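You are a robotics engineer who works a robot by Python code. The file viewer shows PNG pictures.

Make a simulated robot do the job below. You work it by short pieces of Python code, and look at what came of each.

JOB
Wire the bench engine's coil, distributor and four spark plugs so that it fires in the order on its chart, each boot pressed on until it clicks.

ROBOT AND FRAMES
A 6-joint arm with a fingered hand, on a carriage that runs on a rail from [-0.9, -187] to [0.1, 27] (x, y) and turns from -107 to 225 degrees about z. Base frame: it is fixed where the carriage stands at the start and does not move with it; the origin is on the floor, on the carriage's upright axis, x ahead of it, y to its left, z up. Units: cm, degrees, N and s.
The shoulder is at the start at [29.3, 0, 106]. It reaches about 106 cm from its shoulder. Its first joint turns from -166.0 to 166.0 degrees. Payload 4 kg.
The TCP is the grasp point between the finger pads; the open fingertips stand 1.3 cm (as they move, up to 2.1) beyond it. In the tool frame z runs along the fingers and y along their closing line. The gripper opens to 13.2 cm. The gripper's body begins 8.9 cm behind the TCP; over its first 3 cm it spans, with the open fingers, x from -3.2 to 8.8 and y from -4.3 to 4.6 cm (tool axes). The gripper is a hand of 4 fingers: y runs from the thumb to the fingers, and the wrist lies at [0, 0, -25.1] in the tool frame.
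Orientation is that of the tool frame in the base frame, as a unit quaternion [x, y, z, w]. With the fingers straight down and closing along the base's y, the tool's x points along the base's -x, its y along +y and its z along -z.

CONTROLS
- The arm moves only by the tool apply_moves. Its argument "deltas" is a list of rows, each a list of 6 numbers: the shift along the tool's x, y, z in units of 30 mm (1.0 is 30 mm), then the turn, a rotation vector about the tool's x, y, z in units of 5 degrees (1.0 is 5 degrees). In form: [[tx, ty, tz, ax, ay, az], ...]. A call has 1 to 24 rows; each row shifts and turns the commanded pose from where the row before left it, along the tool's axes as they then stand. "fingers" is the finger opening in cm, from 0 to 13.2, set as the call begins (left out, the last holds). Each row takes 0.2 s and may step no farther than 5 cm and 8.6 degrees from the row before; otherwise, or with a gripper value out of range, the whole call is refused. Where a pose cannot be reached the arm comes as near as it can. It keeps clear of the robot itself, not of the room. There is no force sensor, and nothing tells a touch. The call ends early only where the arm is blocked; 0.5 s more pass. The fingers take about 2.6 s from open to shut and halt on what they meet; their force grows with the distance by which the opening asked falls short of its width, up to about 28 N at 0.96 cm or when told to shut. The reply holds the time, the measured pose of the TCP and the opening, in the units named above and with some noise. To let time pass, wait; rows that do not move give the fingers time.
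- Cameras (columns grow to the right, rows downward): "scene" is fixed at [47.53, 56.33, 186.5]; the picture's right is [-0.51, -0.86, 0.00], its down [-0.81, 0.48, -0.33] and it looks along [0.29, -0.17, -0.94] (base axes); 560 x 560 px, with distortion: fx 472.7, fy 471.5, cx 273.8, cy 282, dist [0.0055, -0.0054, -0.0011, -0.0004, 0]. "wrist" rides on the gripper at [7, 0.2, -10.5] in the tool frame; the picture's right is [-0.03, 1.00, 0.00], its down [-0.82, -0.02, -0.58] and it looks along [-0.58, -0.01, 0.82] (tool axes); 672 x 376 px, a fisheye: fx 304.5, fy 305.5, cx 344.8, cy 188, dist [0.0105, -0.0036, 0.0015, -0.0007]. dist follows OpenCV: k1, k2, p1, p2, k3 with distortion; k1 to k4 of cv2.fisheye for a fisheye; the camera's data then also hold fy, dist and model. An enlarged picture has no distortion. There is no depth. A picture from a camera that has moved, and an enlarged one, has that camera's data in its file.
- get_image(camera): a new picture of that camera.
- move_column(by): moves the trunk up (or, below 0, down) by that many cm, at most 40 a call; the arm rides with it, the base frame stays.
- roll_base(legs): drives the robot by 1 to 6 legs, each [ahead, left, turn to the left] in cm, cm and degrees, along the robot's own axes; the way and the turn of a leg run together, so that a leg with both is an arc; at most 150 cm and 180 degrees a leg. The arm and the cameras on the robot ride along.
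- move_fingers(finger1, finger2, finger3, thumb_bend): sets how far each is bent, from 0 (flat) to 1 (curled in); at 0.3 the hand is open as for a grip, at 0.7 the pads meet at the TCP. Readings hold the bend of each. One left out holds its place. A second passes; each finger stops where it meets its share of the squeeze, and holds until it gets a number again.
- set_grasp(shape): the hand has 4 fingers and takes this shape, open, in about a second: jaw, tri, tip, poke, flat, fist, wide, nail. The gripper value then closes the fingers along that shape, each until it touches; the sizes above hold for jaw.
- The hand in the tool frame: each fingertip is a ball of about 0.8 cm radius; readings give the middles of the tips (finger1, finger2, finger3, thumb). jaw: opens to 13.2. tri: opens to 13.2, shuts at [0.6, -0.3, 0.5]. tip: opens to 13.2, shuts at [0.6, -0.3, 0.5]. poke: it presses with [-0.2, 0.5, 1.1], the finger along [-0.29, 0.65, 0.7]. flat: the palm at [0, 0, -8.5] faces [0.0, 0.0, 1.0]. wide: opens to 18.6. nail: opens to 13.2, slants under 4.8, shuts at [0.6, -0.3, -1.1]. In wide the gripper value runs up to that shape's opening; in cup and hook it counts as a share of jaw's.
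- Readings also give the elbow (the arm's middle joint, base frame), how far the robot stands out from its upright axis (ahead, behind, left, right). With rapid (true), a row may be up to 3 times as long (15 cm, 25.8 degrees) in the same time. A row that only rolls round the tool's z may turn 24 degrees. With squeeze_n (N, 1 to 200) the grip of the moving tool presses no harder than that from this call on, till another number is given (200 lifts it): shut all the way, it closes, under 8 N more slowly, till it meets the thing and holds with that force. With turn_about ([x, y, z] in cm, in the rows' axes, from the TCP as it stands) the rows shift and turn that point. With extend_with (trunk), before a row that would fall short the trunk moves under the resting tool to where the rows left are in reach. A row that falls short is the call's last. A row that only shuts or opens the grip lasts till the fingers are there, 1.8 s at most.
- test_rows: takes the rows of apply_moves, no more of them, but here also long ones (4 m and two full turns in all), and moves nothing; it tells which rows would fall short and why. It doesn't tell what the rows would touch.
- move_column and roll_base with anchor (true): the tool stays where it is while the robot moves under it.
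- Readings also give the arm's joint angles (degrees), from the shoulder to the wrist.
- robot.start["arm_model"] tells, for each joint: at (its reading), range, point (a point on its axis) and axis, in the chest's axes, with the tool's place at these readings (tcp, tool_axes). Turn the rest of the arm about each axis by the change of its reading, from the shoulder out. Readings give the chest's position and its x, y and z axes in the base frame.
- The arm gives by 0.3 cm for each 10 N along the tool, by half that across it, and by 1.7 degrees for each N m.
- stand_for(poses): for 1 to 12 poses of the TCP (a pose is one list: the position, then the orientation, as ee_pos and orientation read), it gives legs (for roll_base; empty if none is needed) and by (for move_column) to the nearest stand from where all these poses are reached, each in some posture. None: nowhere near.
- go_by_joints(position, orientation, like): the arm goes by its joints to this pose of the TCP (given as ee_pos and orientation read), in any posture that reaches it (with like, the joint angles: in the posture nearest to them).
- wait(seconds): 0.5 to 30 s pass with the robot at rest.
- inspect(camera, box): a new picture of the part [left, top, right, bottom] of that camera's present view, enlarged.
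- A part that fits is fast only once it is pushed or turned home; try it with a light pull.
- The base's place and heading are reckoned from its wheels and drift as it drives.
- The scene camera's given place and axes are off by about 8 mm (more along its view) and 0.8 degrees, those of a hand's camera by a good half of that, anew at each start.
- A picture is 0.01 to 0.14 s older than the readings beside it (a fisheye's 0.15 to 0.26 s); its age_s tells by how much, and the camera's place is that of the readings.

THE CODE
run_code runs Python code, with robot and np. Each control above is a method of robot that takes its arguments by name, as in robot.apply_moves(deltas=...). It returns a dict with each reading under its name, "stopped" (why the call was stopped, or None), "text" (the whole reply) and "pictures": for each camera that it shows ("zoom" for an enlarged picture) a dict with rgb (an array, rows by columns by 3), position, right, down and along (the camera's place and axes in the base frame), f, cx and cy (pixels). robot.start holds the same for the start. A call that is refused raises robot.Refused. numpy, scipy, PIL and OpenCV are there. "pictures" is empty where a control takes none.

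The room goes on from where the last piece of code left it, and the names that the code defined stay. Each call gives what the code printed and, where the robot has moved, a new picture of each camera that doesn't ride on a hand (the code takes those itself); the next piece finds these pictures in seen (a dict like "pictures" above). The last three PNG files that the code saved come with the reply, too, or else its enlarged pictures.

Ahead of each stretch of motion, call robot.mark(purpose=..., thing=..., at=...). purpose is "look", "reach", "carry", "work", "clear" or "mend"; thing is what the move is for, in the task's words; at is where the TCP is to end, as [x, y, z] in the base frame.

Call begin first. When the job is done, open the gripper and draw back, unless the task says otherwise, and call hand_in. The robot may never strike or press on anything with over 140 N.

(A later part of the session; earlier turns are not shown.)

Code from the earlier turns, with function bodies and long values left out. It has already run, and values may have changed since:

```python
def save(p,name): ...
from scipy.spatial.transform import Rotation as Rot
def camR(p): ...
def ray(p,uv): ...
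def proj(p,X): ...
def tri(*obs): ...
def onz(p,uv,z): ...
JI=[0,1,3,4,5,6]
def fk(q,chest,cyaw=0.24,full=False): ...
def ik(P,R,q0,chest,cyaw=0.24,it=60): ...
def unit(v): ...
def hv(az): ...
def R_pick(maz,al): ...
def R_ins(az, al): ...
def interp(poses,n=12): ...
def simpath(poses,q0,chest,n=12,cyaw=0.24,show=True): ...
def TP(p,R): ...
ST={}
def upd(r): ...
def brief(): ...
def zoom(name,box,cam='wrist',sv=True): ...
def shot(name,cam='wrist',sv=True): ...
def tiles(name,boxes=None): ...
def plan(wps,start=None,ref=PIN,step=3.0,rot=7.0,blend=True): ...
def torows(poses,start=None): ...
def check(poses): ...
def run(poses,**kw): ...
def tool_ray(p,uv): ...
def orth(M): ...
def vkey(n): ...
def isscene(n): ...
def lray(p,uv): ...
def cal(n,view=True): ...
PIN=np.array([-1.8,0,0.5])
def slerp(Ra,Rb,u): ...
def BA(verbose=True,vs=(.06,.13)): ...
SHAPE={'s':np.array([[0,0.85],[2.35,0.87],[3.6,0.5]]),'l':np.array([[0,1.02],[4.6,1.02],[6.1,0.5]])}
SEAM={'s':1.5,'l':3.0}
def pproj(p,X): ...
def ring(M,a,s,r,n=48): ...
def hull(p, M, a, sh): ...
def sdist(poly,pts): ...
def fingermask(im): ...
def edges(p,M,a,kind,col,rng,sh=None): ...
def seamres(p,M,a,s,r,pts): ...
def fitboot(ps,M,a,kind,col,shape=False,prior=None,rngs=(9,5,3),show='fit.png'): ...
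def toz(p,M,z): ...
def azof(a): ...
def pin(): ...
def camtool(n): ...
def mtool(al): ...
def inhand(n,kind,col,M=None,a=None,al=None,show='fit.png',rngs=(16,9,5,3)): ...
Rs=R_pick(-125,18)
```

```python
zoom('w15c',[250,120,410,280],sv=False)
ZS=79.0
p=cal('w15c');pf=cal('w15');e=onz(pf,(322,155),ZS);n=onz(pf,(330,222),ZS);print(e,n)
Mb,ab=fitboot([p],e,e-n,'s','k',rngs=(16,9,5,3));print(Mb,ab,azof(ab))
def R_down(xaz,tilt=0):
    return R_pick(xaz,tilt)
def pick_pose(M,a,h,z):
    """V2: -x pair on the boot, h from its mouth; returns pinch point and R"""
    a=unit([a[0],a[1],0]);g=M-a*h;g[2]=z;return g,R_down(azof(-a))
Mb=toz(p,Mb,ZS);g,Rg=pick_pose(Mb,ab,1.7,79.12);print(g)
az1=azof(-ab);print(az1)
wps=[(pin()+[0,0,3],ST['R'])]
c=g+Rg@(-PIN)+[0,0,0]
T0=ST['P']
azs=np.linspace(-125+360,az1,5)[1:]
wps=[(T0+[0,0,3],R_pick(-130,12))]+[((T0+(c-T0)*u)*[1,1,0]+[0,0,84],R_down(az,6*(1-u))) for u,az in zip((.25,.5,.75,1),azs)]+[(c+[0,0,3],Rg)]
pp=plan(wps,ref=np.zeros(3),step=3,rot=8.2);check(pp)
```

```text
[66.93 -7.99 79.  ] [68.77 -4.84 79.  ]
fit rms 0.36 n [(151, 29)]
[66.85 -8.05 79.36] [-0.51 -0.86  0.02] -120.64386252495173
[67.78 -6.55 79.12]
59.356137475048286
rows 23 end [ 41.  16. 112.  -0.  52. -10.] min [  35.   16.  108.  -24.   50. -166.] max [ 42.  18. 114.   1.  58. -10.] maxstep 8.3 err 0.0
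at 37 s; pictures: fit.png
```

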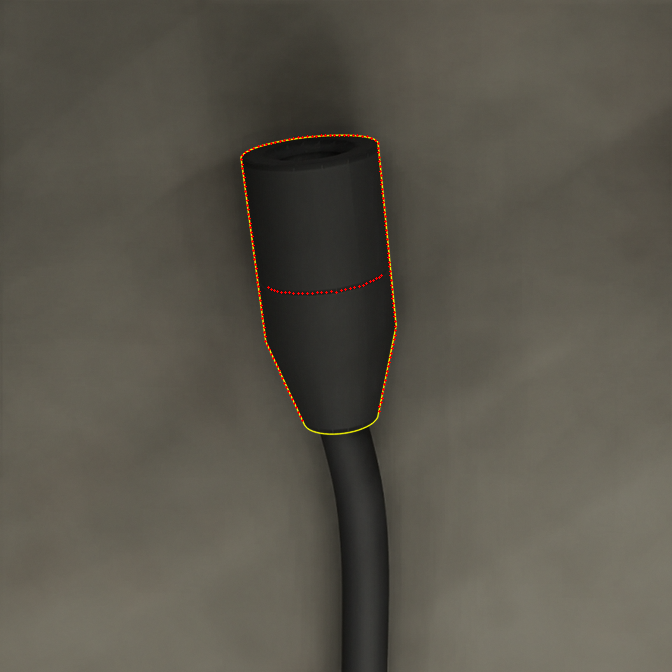

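```python
robot.mark(purpose='reach',thing='black lead, right boot',at=list(map(float,c)))
run(pp,fingers=3.4)
shot('w16');zoom('w16c',[250,130,430,310])
```

```text
rows 23 end [ 41.  16. 112.  -0.  52. -10.] min [  35.   16.  108.  -24.   50. -166.] max [ 42.  18. 114.   1.  58. -10.] maxstep 8.3 err 0.0
pos err [-0.14  0.01  0.28] rot err [0.13 0.47 0.13]
t 42.1 tcp [68.56 -4.99 82.9 ] pinch [67.64 -6.54 82.4 ] q [ 40.4  16.2 111.2  -0.2  53.   -9.5] bend [0.6 0.6 0.6 0.6] w 3.38
 tips [[1.75, 2.49, 0.46], [-1.89, 2.46, 0.51], [-1.93, -2.47, 0.49], [1.76, -2.54, 0.52]]
at 42 s; pictures: scene, w16.png, w16c.png
```

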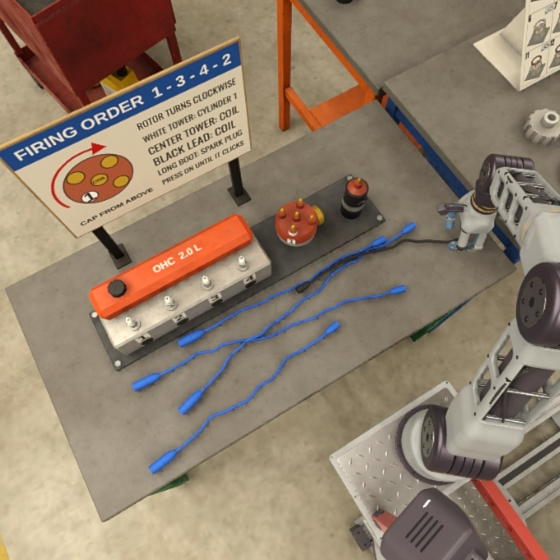

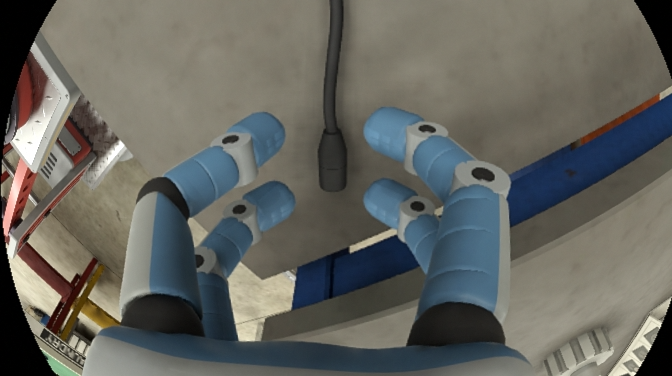

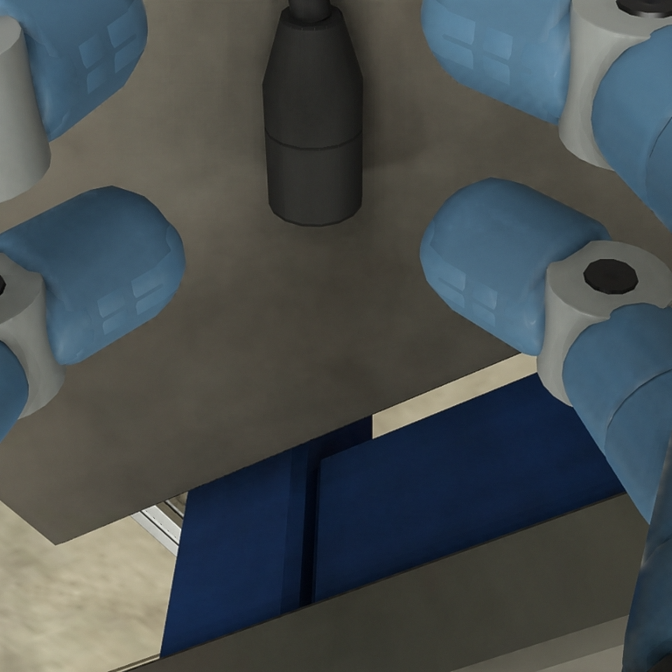

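```python
zoom('w16c',[260,90,410,240],sv=False)
p=cal('w16c');pf=cal('w16');e=onz(pf,(332,185),ZS);n=onz(pf,(331,132),ZS)
M2,a2=fitboot([p],e,e-n,'s','k',rngs=(16,9,5,3),show='fit2.png');print(M2,a2)
M1,a1=fitboot([cal('w15c')],Mb,ab,'s','k',show=None)
for s in (0,1.8,3.6):
    print(tri((cal('w15c'),pproj(cal('w15c'),M1-a1*s)[0]),(p,pproj(p,M2-a2*s)[0])))
```

```text
fit rms 0.26 n [(155, 28)]
[66.81 -7.72 79.19] [-0.52 -0.85  0.01]
fit rms 0.36 n [(151, 29)]
(array([66.82, -7.93, 78.97]), array([0.13, 0.13]))
(array([67.77, -6.36, 78.97]), array([0.11, 0.11]))
(array([68.71, -4.79, 78.96]), array([0.1, 0.1]))
at 42 s; pictures: fit2.png
```

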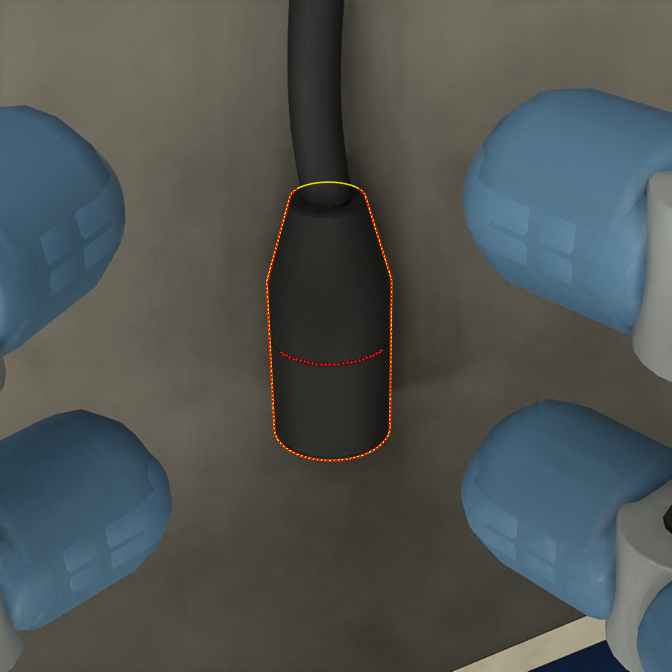

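```python
SHAPE['s']=SHAPE['s']*1.012;SEAM['s']*=1.012
Mb=toz(p,M2,78.97)*0.7+0.3*np.array([66.82,-7.93,78.97]);g,Rg=pick_pose(Mb,a2,1.7,79.05)
run(plan([(g,Rg)],ref=PIN,step=1.2))
zoom('w17c',[250,100,420,270])
Mt,at=inhand('w17c','s','k',M=PIN+[-1.7,0,0],a=[-1,0,0])
```

```text
rows 3 end [ 41.  19. 114.  -0.  48.  -9.] min [ 40.  16. 111.  -0.  48. -10.] max [ 41.  19. 114.  -0.  53.  -9.] maxstep 1.9 err 0.0
pos err [ 0.05  0.03 -0.02] rot err [-0.16  0.04 -0.15]
t 43.1 tcp [68.63 -4.85 79.53] pinch [67.69 -6.38 79.03] q [ 40.5  18.5 113.7  -0.1  47.7  -8.6] bend [0.6 0.6 0.6 0.6] w 3.38
 tips [[1.75, 2.49, 0.46], [-1.89, 2.46, 0.51], [-1.93, -2.47, 0.49], [1.76, -2.54, 0.52]]
fit rms 0.3 n [(155, 26)]
M [-3.31  0.01  0.68] alpha -179.7 yaw 0.4 mouth beyond pinch 1.51 off (towards camera) 0.18
at 43 s; pictures: scene, w17c.png, fit.png
```

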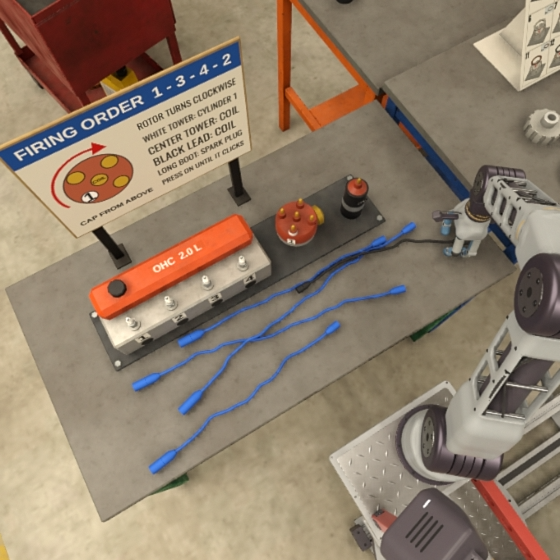

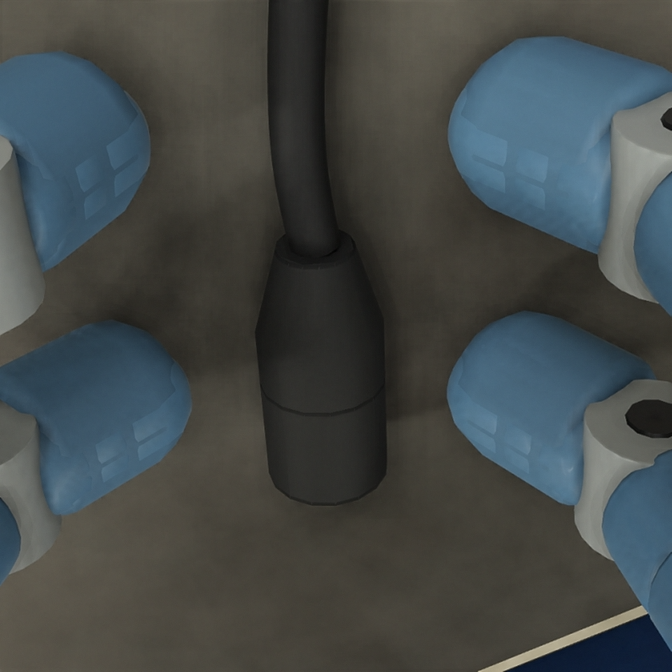

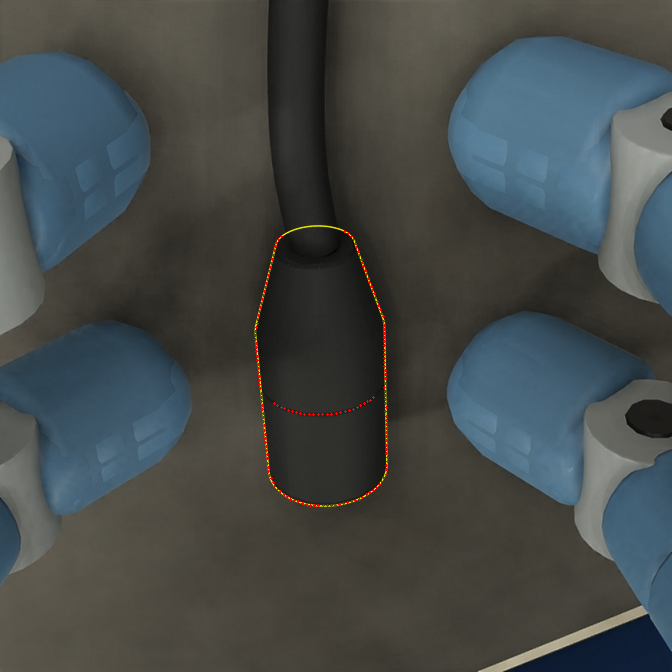

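```python
r=upd(robot.apply_moves(deltas=[[0]*6],fingers=0.0));brief()
zoom('w18c',[250,100,420,270])
Mt,at=inhand('w18c','s','k',Mt,at)
```

```text
t 45.0 tcp [68.62 -4.84 79.56] pinch [67.68 -6.37 79.06] q [ 40.5  18.5 113.8  -0.1  47.7  -8.7] bend [0.69 0.68 0.68 0.7 ] w 0.32
 tips [[1.78, 0.94, 0.63], [-1.83, 1.3, 0.42], [-1.73, -1.32, 0.46], [1.81, -0.89, 0.62]]
fit rms 1.03 n [(63, 18)]
M [-2.64 -0.09 -0.28] alpha 178.6 yaw -4.4 mouth beyond pinch 0.82 off (towards camera) -0.80
at 45 s; pictures: scene, w18c.png, fit.png
```

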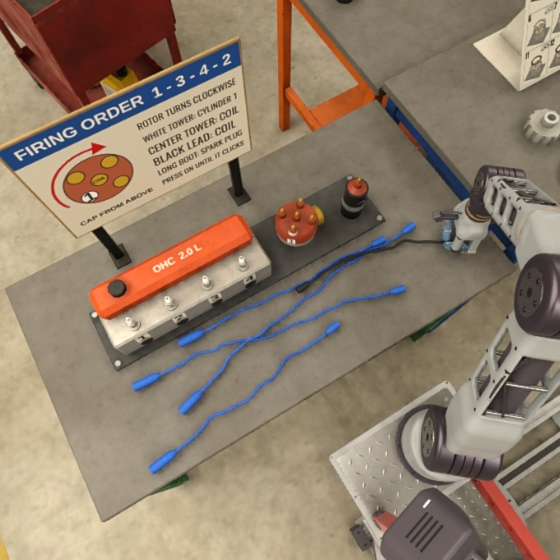

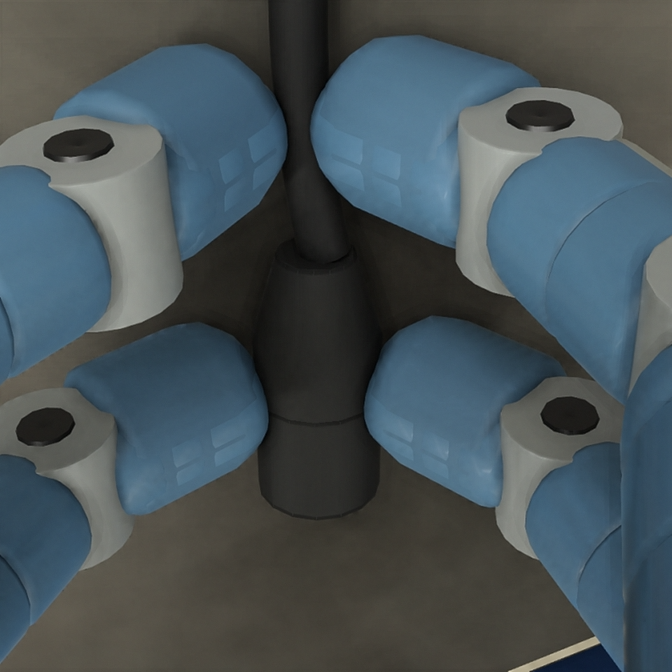

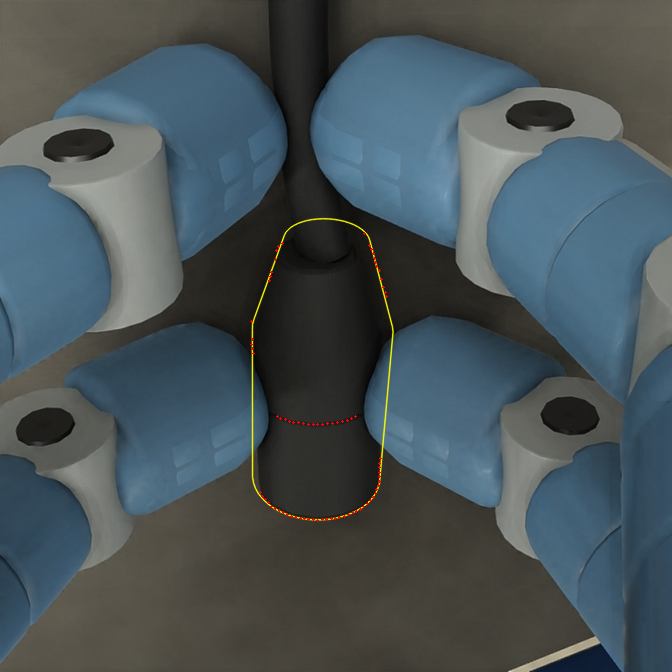

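```python
robot.mark(purpose='carry',thing='black lead, boot to the coil',at=[89,12,97])
p0=pin()
pp=plan([(p0+[0,0.3,4],ST['R']),([66.5,-4,97],R_pick(48,10)),([66,-1,112],R_pick(8,32))],ref=PIN,step=2.8,rot=6)
run(pp)
shot('w19');zoom('w19c',[250,100,420,270],sv=False)
Mt,at=inhand('w19c','s','k',M=PIN+[-1.6,0,0],a=[-1,0,0],rngs=(12,7,4,3))
```

```text
rows 15 end [53. -7. 98. 29. 75. 25.] min [40. -7. 98. -0. 48. -9.] max [ 53.  18. 114.  29.  76.  25.] maxstep 4.5 err 0.0
pos err [-0.17 -0.01 -0.06] rot err [ 0.13 -0.46  0.38]
t 48.6 tcp [ 67.08  -0.83 113.32] pinch [ 65.84  -1.01 111.93] q [53.3 -7.5 97.6 29.2 75.2 24.7] bend [0.69 0.72 0.72 0.7 ] w 0.05
 tips [[1.78, 0.74, 0.58], [-1.86, 0.67, 0.19], [-1.77, -0.48, 0.12], [1.81, -0.9, 0.67]]
fit rms 0.74 n [(21, 0)]
M [-4.15  1.95  1.77] alpha -149.5 yaw 24.5 mouth beyond pinch 2.06 off (towards camera) 2.29
at 49 s; pictures: scene, w19.png, fit.png
```

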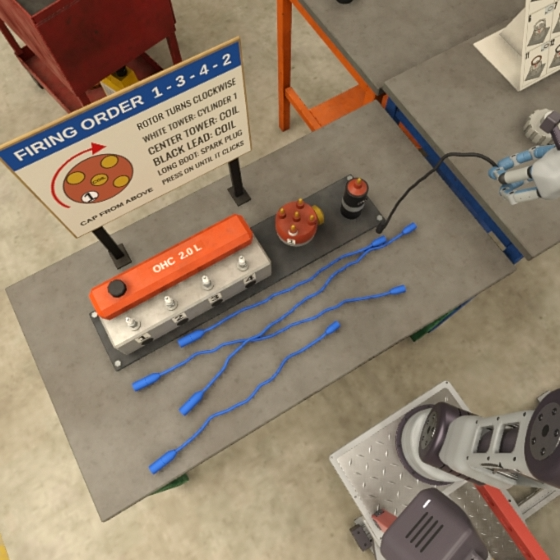

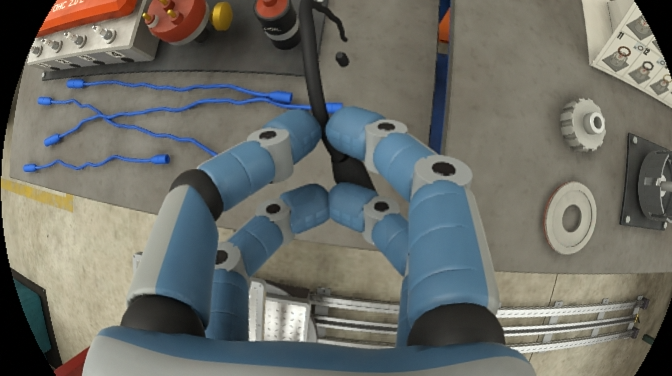

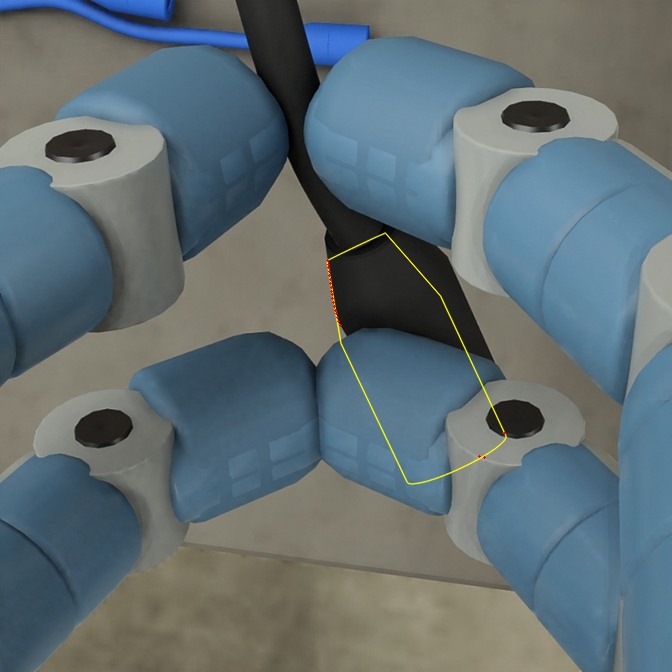

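```python
zoom('s19',[475,130,535,190],'scene');zoom('w19d',[285,85,395,195]);zoom('s19b',[360,120,540,260],'scene')
```

```text
at 54 s; pictures: s19.png, w19d.png, s19b.png
```

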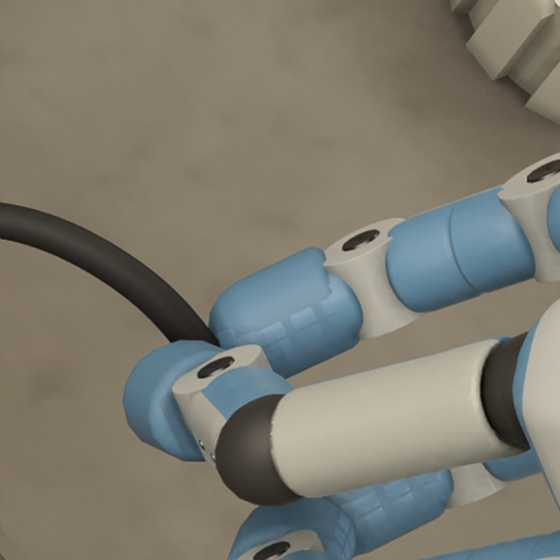

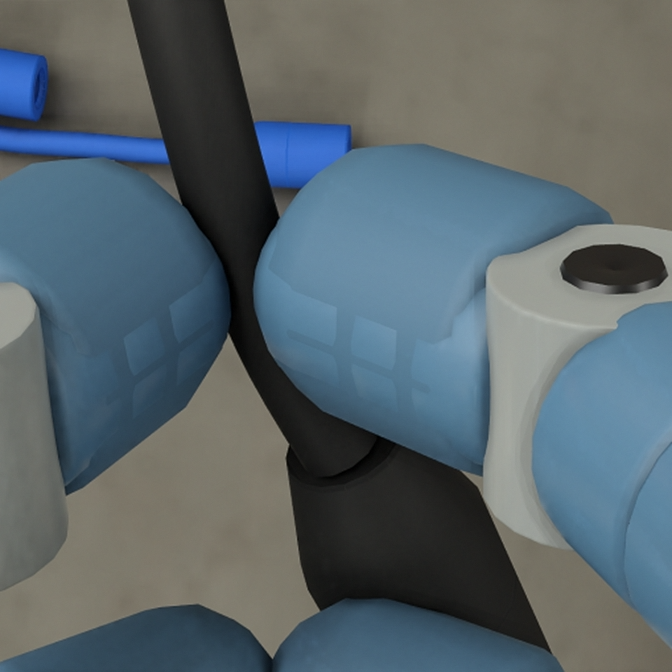

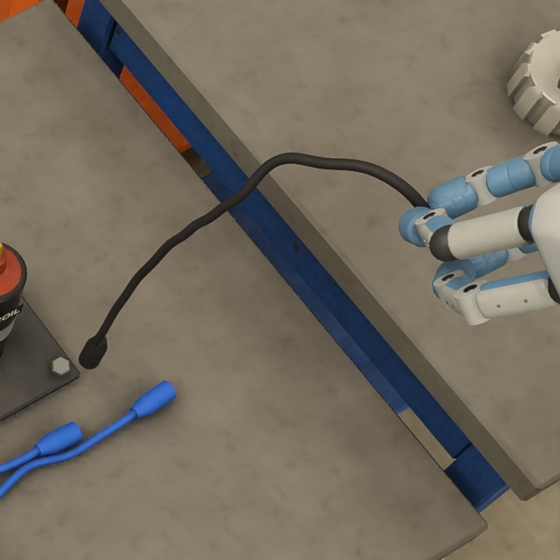

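```python
print(tri((cal('s19b'),(93,352)),(cal('w19'),(342,59))))
robot.mark(purpose='mend',thing='black lead, set down to grip anew',at=[68,-5,81])
pp=plan([([74,-5,111],R_pick(-2,30)),([74,-5,102],R_pick(0,22)),([67,-5,86],R_pick(0,5)),([66,-5,80.8],R_pick(0,0))],ref=PIN,step=2.6,rot=6)
run(pp)
shot('w20')
```

```text
(array([85.89,  2.04, 75.16]), array([1.38, 1.38]))
rows 16 end [ 41.  17. 114.  -0.  50.  49.] min [41. -8. 90. -0. 50. 25.] max [ 53.  17. 114.  29.  75.  49.] maxstep 5.1 err 0.0
pos err [-0.02 -0.12  0.26] rot err [-0.46  0.   -0.11]
t 57.8 tcp [67.78 -5.12 81.56] pinch [65.98 -5.12 81.06] q [ 41.1  16.2 113.6  -0.3  49.9  49.5] bend [0.69 0.72 0.72 0.7 ] w 0.04
 tips [[1.78, 0.74, 0.58], [-1.86, 0.67, 0.19], [-1.77, -0.48, 0.12], [1.81, -0.9, 0.67]]
at 58 s; pictures: scene, w20.png
```

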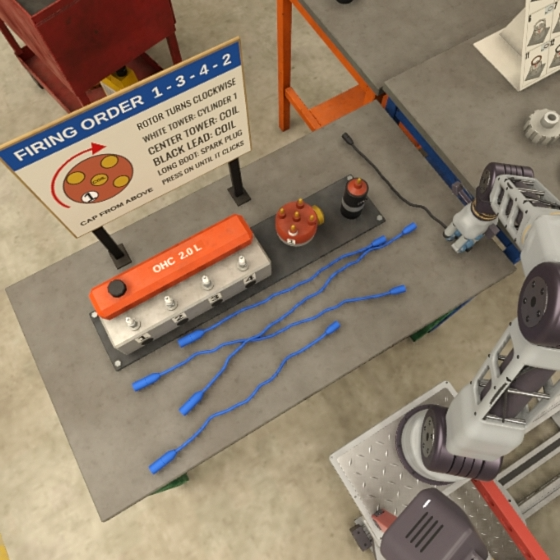

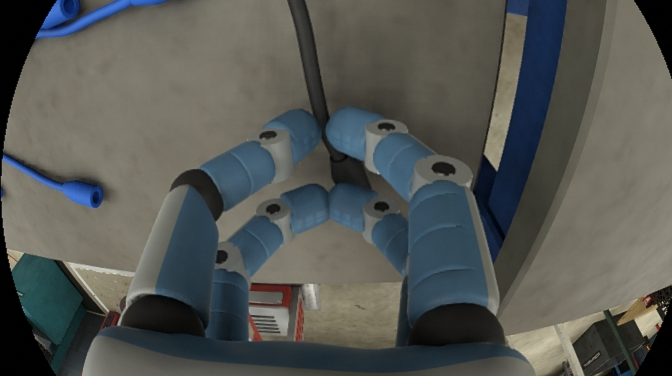

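```python
robot.mark(purpose='reach',thing='black lead, near boot',at=[68,-5,79])
r=upd(robot.set_grasp(shape='nail'));brief()
shot('w21')
r=upd(robot.apply_moves(deltas=[[0]*6],fingers=3.0));brief()
shot('w22');zoom('w22c',[230,90,440,300])
```

```text
t 58.8 tcp [67.77 -5.11 81.57] pinch [65.97 -5.11 81.08] q [ 41.   16.5 113.2  -0.4  50.5  49.6] bend [0.32 0.33 0.32 0.33] w 12.22
 tips [[1.87, 7.05, 0.56], [-1.78, 6.93, 0.65], [-1.83, -7.07, 0.68], [1.84, -7.2, 0.59]]
t 61.5 tcp [67.77 -5.11 81.57] pinch [65.97 -5.11 81.08] q [ 41.   16.5 113.2  -0.4  50.5  49.6] bend [0.66 0.66 0.66 0.51] w 3.09
 tips [[1.77, 2.3, -1.08], [-1.79, 2.31, -1.08], [-1.81, -2.36, -1.12], [1.77, -2.43, -1.0]]
at 62 s; pictures: scene, w21.png, w22.png, w22c.png
```

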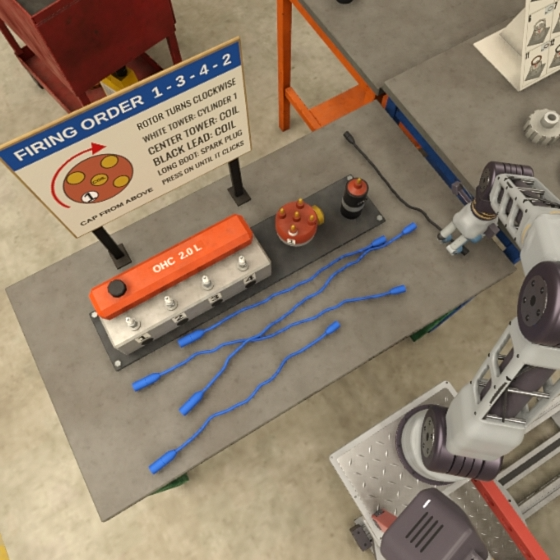

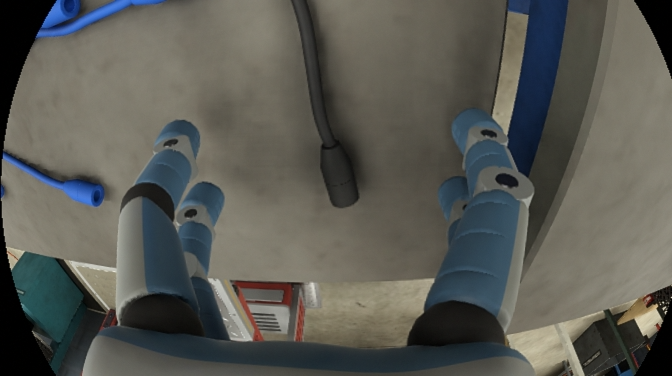

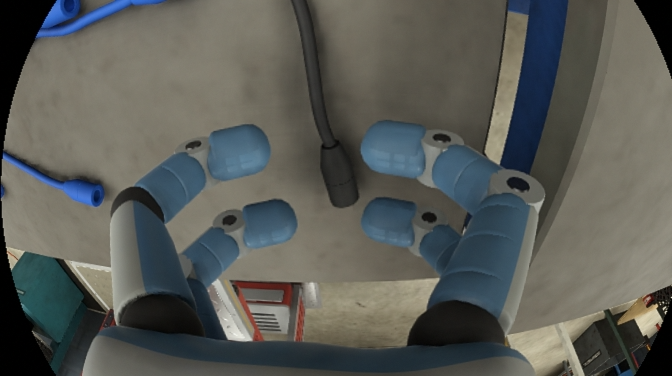

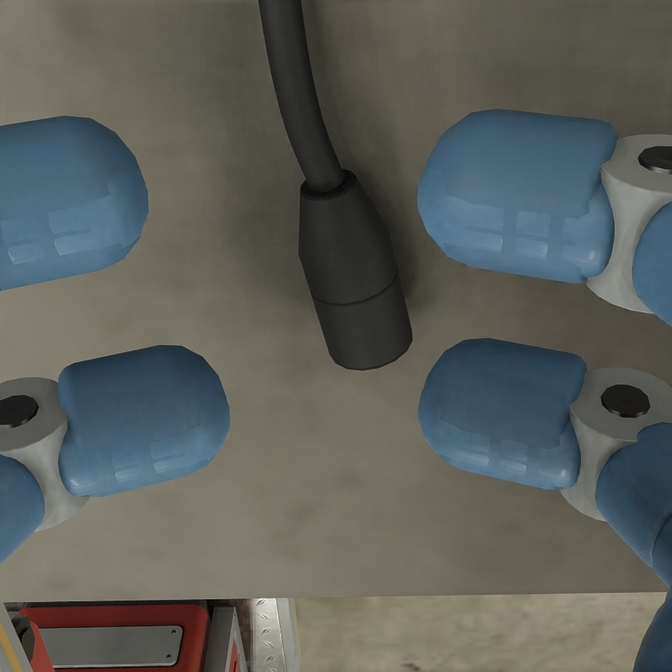

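```python
PIN=np.array([-1.8,0,-1.08])
p=cal('w22c');e=onz(p,(371,343),ZS);n=onz(p,(327,183),ZS)
Mb,ab=fitboot([p],e,e-n,'s','k',rngs=(16,9,5,3),show=None);print(Mb,ab,azof(ab));Mb=toz(p,Mb,78.97)
g,Rg=pick_pose(Mb,ab,1.8,78.9);print(g)
run(plan([(g+[0,0,1.6],Rg),(g,Rg)],ref=PIN,step=1.0,rot=5))
zoom('w23c',[240,110,420,290])
Mt,at=inhand('w23c','s','k',M=PIN+[-1.8,0,0],a=[-1,0,0])
```

```text
fit rms 0.25 n [(155, 27)]
[64.52 -5.78 79.06] [-0.98 -0.19 -0.02] -168.77900424340797
[66.22 -5.43 78.9 ]
rows 4 end [ 41.  20. 115.  -0.  45.  38.] min [ 41.  16. 113.  -0.  45.  38.] max [ 41.  20. 115.  -0.  50.  50.] maxstep 5.1 err 0.0
pos err [-0.05 -0.13 -0.1 ] rot err [ 0.14 -0.22  0.03]
t 62.6 tcp [67.93 -5.21 77.72] pinch [66.16 -5.56 78.79] q [ 41.2  19.8 115.3   0.2  44.8  37.7] bend [0.66 0.66 0.66 0.51] w 3.1
 tips [[1.77, 2.3, -1.08], [-1.79, 2.31, -1.08], [-1.81, -2.36, -1.12], [1.8, -2.26, -1.08]]
fit rms 0.38 n [(139, 24)]
M [-3.52 -0.1  -0.87] alpha 179.4 yaw 0.3 mouth beyond pinch 1.72 off (towards camera) 0.19
at 63 s; pictures: scene, w23c.png, fit.png
```

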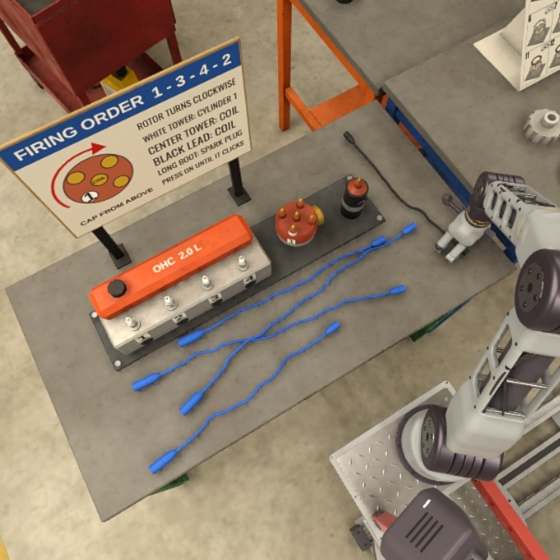

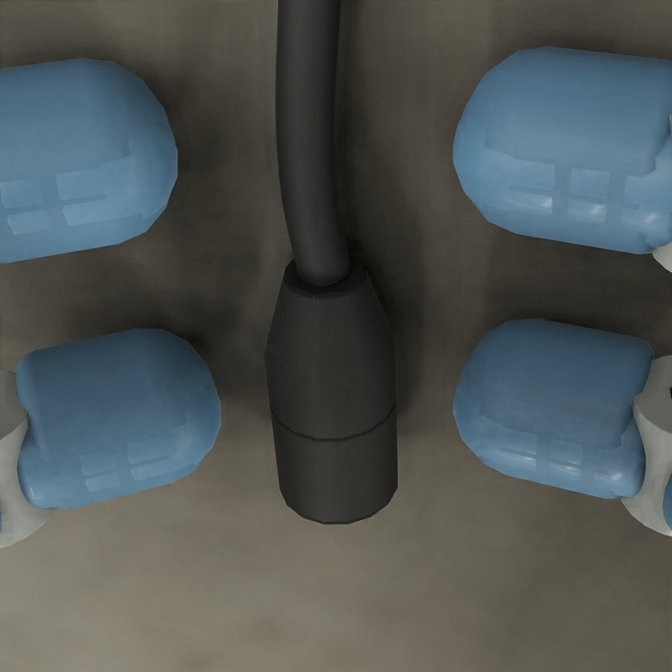

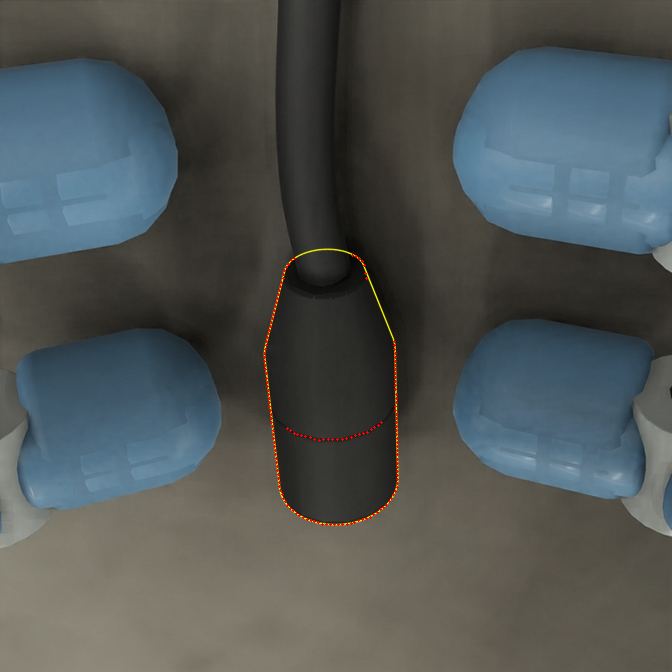

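```python
r=upd(robot.apply_moves(deltas=[[0]*6],fingers=0.0,squeeze_n=8));brief()
zoom('w24c',[240,110,420,290])
Mt,at=inhand('w24c','s','k',Mt,at,rngs=(8,5,3))
```

```text
t 63.3 tcp [67.92 -5.19 77.67] pinch [66.15 -5.54 78.74] q [ 41.3  19.8 115.4   0.2  44.7  37.7] bend [0.71 0.7  0.7  0.54] w 2.17
 tips [[1.84, 1.63, -1.11], [-1.78, 1.75, -1.07], [-1.77, -1.69, -1.08], [1.77, -1.77, -1.03]]
fit rms 0.87 n [(72, 0)]
M [-3.76 -0.15 -1.16] alpha -172.0 yaw 0.3 mouth beyond pinch 1.95 off (towards camera) 0.19
at 63 s; pictures: scene, w24c.png, fit.png
```

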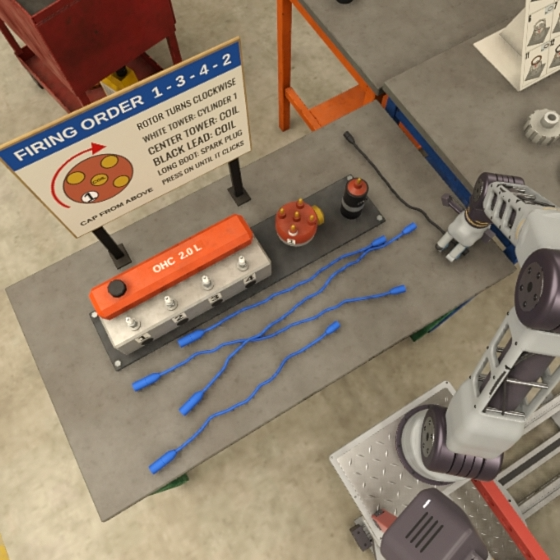

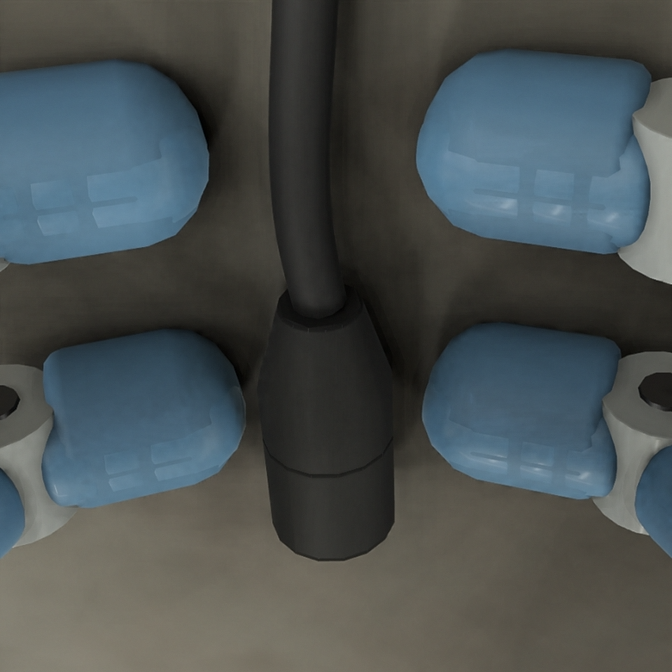

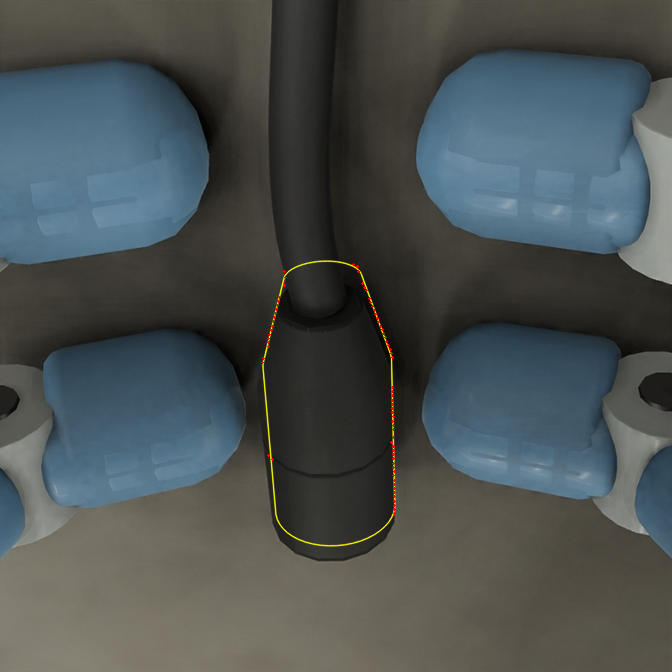

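```python
upd(robot.wait(seconds=1.2));brief()
zoom('w25c',[240,110,420,290])
Mt,at=inhand('w25c','s','k',M=PIN+[-1.8,0,-0.3],a=[-1,0,0],rngs=(16,9,5,3))
```

```text
t 64.5 tcp [67.94 -5.23 77.7 ] pinch [66.17 -5.58 78.77] q [ 41.3  19.7 115.4   0.3  44.6  37.6] bend [0.74 0.72 0.72 0.59] w 0.88
 tips [[1.81, 0.8, -1.06], [-1.81, 1.41, -1.09], [-1.81, -1.47, -1.22], [1.74, -1.11, -1.05]]
fit rms 1.03 n [(98, 24)]
M [-3.27 -0.02 -1.6 ] alpha 179.0 yaw -0.5 mouth beyond pinch 1.46 off (towards camera) -0.55
at 65 s; pictures: scene, w25c.png, fit.png
```

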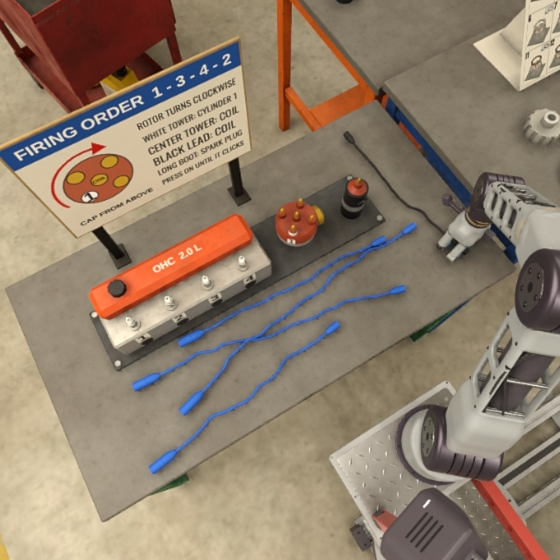

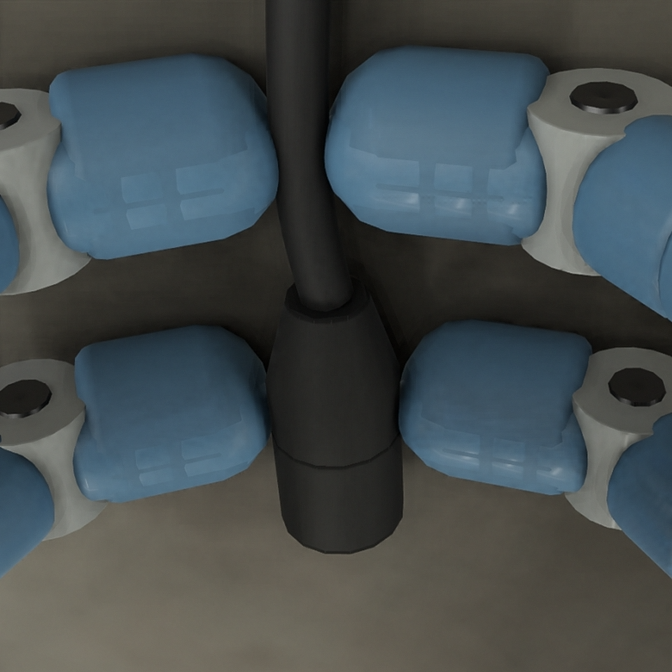

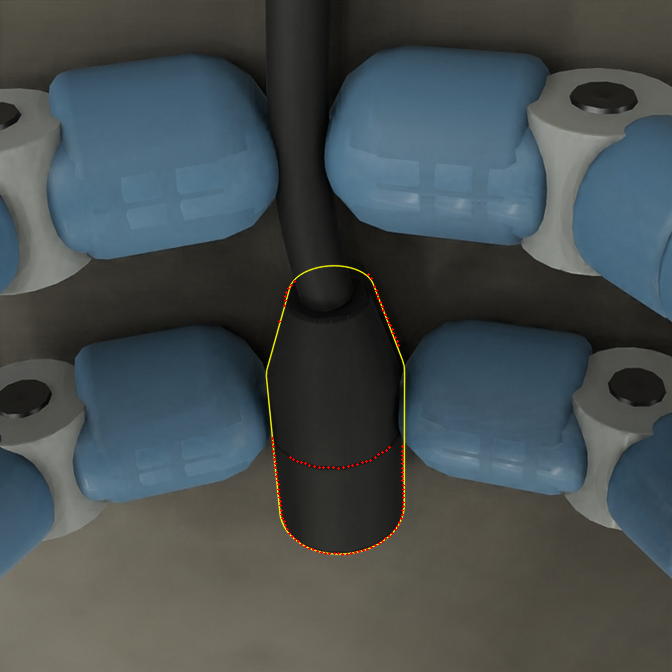

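```python
def run(poses,settle=0,**kw):
    assert check(poses),'joint limits'
    rows=torows(poses)+[[0.]*6]*settle;n=int(np.ceil(len(rows)/24));k=int(np.ceil(len(rows)/n))
    for i in range(0,len(rows),k):
        r=upd(robot.apply_moves(deltas=rows[i:i+k],**kw));kw={}
        if r.get('stopped'):print(r['text']);break
    P,R=poses[-1];print('pos err',ST['P']-P,'rot err',np.degrees(Rot.from_matrix(ST['R']@R.T).as_rotvec()));brief()
    return r
robot.mark(purpose='carry',thing='black lead, boot to the coil',at=[89,12,97])
p0=pin();R0=ST['R'].copy()
run(plan([(p0+[0,0,2.4],R0)],ref=PIN,step=0.8)+plan([(p0+[0.5,0,10],R_pick(8,8))],start=(p0+[0,0,2.4]-R0@PIN,R0),ref=PIN,step=2.0),settle=1)
zoom('w26c',[240,110,420,290])
Mt,at=inhand('w26c','s','k',M=PIN+[-1.8,0,-0.2],a=[-1,0,0],rngs=(14,9,5,3))
```

```text
rows 7 end [ 44.  10. 111.   8.  54.  34.] min [ 41.  10. 111.   0.  45.  34.] max [ 44.  20. 115.   8.  54.  38.] maxstep 2.0 err 0.0
pos err [ 0.04  0.12 -0.04] rot err [-0.34  0.16  0.03]
t 66.4 tcp [68.62 -5.19 87.91] pinch [66.71 -5.45 88.74] q [ 44.   10.3 111.1   7.4  53.8  34.1] bend [0.74 0.72 0.72 0.59] w 0.72
 tips [[1.85, 0.82, -1.03], [-1.81, 1.41, -1.09], [-1.77, -1.5, -1.07], [1.82, -1.15, -1.09]]
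fit rms 0.37 n [(109, 24)]
M [-3.55 -0.05 -1.46] alpha 180.0 yaw 0.8 mouth beyond pinch 1.75 off (towards camera) -0.38
at 66 s; pictures: scene, w26c.png, fit.png
```

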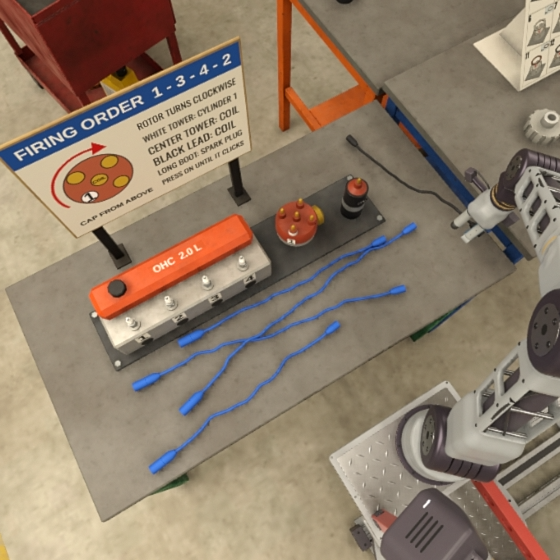

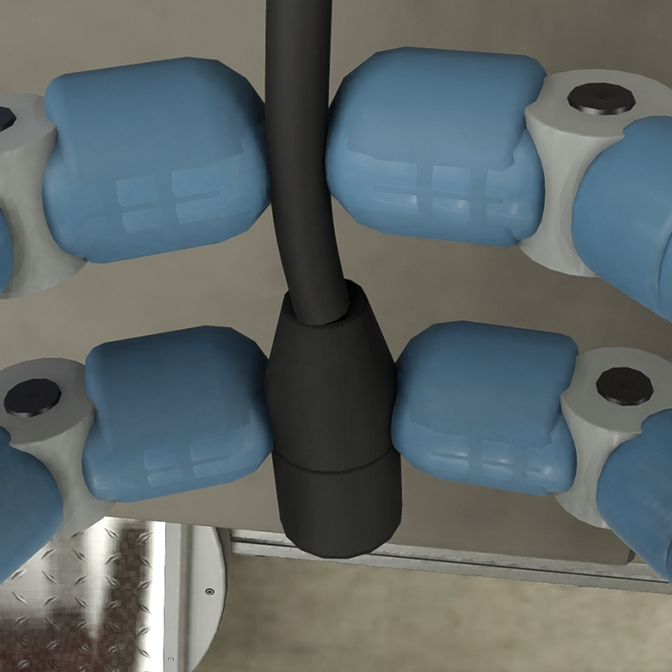

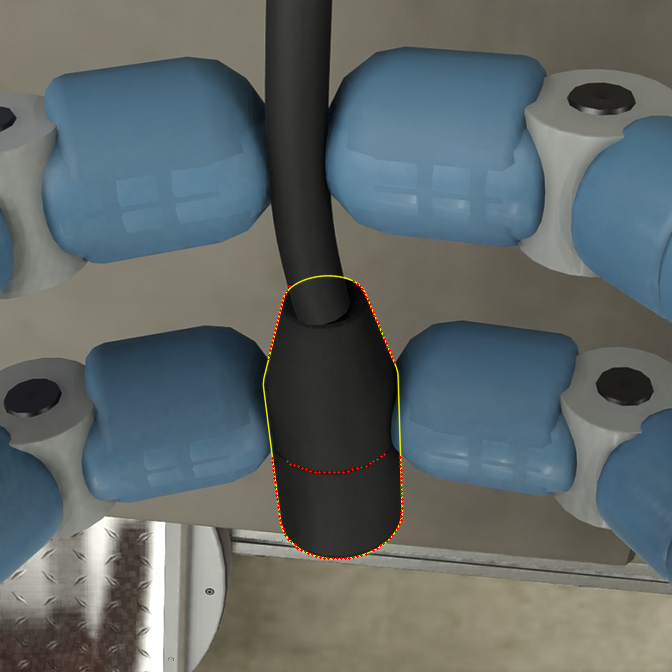

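```python
def ikpos(p,q0,ref):
    q=np.array(q0,float)
    for k in range(40):
        P,R,pts,axs=fk(q,ST['chest position'],full=True);x=P+R@ref;e=p-x
        if np.linalg.norm(e)<1e-3:break
        J=np.array([np.cross(a,x-c) for a,c in zip(axs[:3],pts[:3])]).T
        dq=np.degrees(np.linalg.solve(J.T@J+0.01*np.eye(3),J.T@e));q[JI[:3]]+=dq*min(1,15/np.abs(dq).max())
    return q
def hybrid(pts,us,Rend,sign,ref=None,step=2.8,rot=6.5,wmid=None,verbose=True):
    """ref point goes through pts (after the present one); wrist joints go linearly, having done share us[i] at pts[i]"""
    ref=PIN if ref is None else ref
    ch=ST['chest position'];qa,_=ik(ST['P'],ST['R'],ST['joint angles'],ch);pe=np.array(pts[-1],float)
    best=None
    for j5 in (-40,0,40):
      for j7 in (-90,0,90):
        q=qa.copy();q[4:]=[j5,sign*45,j7];q=ikpos(pe,q,ref);q,e=ik(pe-Rend@ref,Rend,q,ch)
        if e<0.05 and q[5]*sign>0 and abs(q[4])<125 and abs(q[6])<170 and (best is None or np.abs(q-qa).sum()<np.abs(best-qa).sum()):best=q
    qb=best
    P=np.array([ST['P']+ST['R']@ref]+[np.array(x,float) for x in pts]);U=np.r_[0,us]
    Wj=qa[4:]+np.outer(U,qb[4:]-qa[4:])
    if wmid is not None: Wj=Wj+np.array(wmid)
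    c=np.r_[0,np.cumsum(np.maximum(np.linalg.norm(np.diff(P,axis=0),axis=1)/step,np.linalg.norm(np.diff(Wj,axis=0),axis=1)/rot))]
    q=qa.copy();D=[(ST['P'],ST['R'])];Q=[qa];s=[0]
    for t in np.linspace(0,c[-1],161)[1:]:
        w=min(1.2,t,c[-1]-t);ts=t+np.linspace(-w,w,7)
        p=np.array([np.interp(ts,c,P[:,k]).mean() for k in range(3)]);q[4:]=[np.interp(ts,c,Wj[:,k]).mean() for k in range(3)]
        q=ikpos(p,q,ref);Pn,Rn=fk(q,ch)
        s.append(s[-1]+max(np.linalg.norm(Pn-D[-1][0])/step,np.degrees(Rot.from_matrix(D[-1][1].T@Rn).magnitude())/rot,np.abs(q-Q[-1]).max()/9));D.append((Pn,Rn));Q.append(q.copy())
    N=int(np.ceil(s[-1]));idx=[int(np.argmin(np.abs(np.array(s)-u))) for u in np.linspace(0,s[-1],N+1)[1:]]
    if verbose:
        for i in idx[1::3]+[idx[-1]]:
            Pn,Rn=D[i];print('  ',(Pn+Rn@ref).round(1),'wrist',(Pn-25.1*Rn[:,2]).round(0),'z',Rn[:,2],'x',Rn[:,0],Q[i][JI].round(0))
    return [D[i] for i in idx]
for uv in ((383,100),(372,100),(516,268),(103,520),(7,290)):print(onz(cal('s0'),uv,78.1))
Rc=R_pick(-28,86)
pp=hybrid([[70,-3,98],[79,4,103],[87.5,12,99.5]],[0.3,0.7,1],Rc,-1);check(pp)
print(robot.test_rows(deltas=torows(pp))['text'])
```

```text
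[113.75 -14.82  78.1 ]
[115.35 -12.19  78.1 ]
[ 55.48 -13.91  78.1 ]
[54.91 96.29 78.1 ]
[114.16  96.46  78.1 ]
   [67.7 -4.7 91.6] wrist [ 62.  -2. 115.] z [ 0.29 -0.11 -0.95] x [0.96 0.08 0.28] [ 43.   3. 116.  10.  44.  38.]
   [69.4 -3.4 96.2] wrist [ 59.   4. 117.] z [ 0.5  -0.29 -0.82] x [0.86 0.03 0.52] [ 40.  -6. 124.  13.  28.  43.]
   [72.8 -0.8 99.6] wrist [ 58.   9. 116.] z [ 0.68 -0.4  -0.61] x [0.67 0.02 0.74] [ 34. -11. 130.  17.   9.  50.]
   [ 77.7   3.  102.3] wrist [ 59.  14. 113.] z [ 0.81 -0.46 -0.36] x [0.41 0.01 0.91] [ 24. -11. 135.  22. -14.  58.]
   [ 83.6   8.3 101.1] wrist [ 63.  19. 107.] z [ 0.87 -0.46 -0.18] x [ 0.19 -0.02  0.98] [ 12.  -3. 137.  27. -37.  67.]
   [87.5 12.  99.5] wrist [ 66.  23. 103.] z [ 0.88 -0.47 -0.07] x [ 0.06 -0.03  1.  ] [  5.   5. 136.  30. -52.  72.]
rows 16 end [  5.   5. 136.  30. -52.  72.] min [  5. -11. 111.   7. -52.  34.] max [ 44.  10. 137.  30.  54.  72.] maxstep 8.5 err 0.001
every row is in reach
fingertips at the last pose, as now bent (base frame): [[87.3, 11.0, 103.1], [86.8, 10.7, 99.6], [88.1, 13.2, 99.6], [88.3, 12.8, 103.2]]
at 66 s; pictures: scene
```

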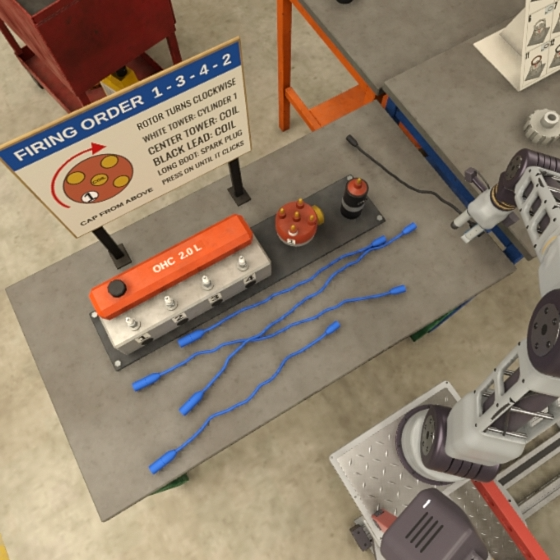

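```python
pp=hybrid([[70,-3,98],[79,4,102.5],[88.3,12.3,98.2]],[0.3,0.7,1],Rc,-1,verbose=False)
run(pp,settle=2)
shot('w27',sv=False);zoom('w27c',[250,140,420,310])
Mt,at=inhand('w27c','s','k',Mt,at,rngs=(14,9,5,3))
```

```text
rows 16 end [  4.   8. 136.  30. -54.  73.] min [  4. -11. 111.   7. -54.  34.] max [ 44.  10. 138.  30.  54.  73.] maxstep 8.7 err 0.001
pos err [-0.03 -0.1   0.07] rot err [ 0.1   0.07 -0.09]
t 70.1 tcp [89.33 11.64 99.99] pinch [88.27 12.21 98.27] q [  4.4   7.6 135.7  30.5 -53.   72.4] bend [0.74 0.72 0.72 0.59] w 0.73
 tips [[1.85, 0.82, -1.03], [-1.81, 1.41, -1.09], [-1.77, -1.5, -1.07], [1.82, -1.15, -1.09]]
fit rms 0.64 n [(105, 24)]
M [-3.64 -0.05 -1.45] alpha -177.2 yaw 0.9 mouth beyond pinch 1.85 off (towards camera) -0.28
at 70 s; pictures: scene, w27c.png, fit.png
```

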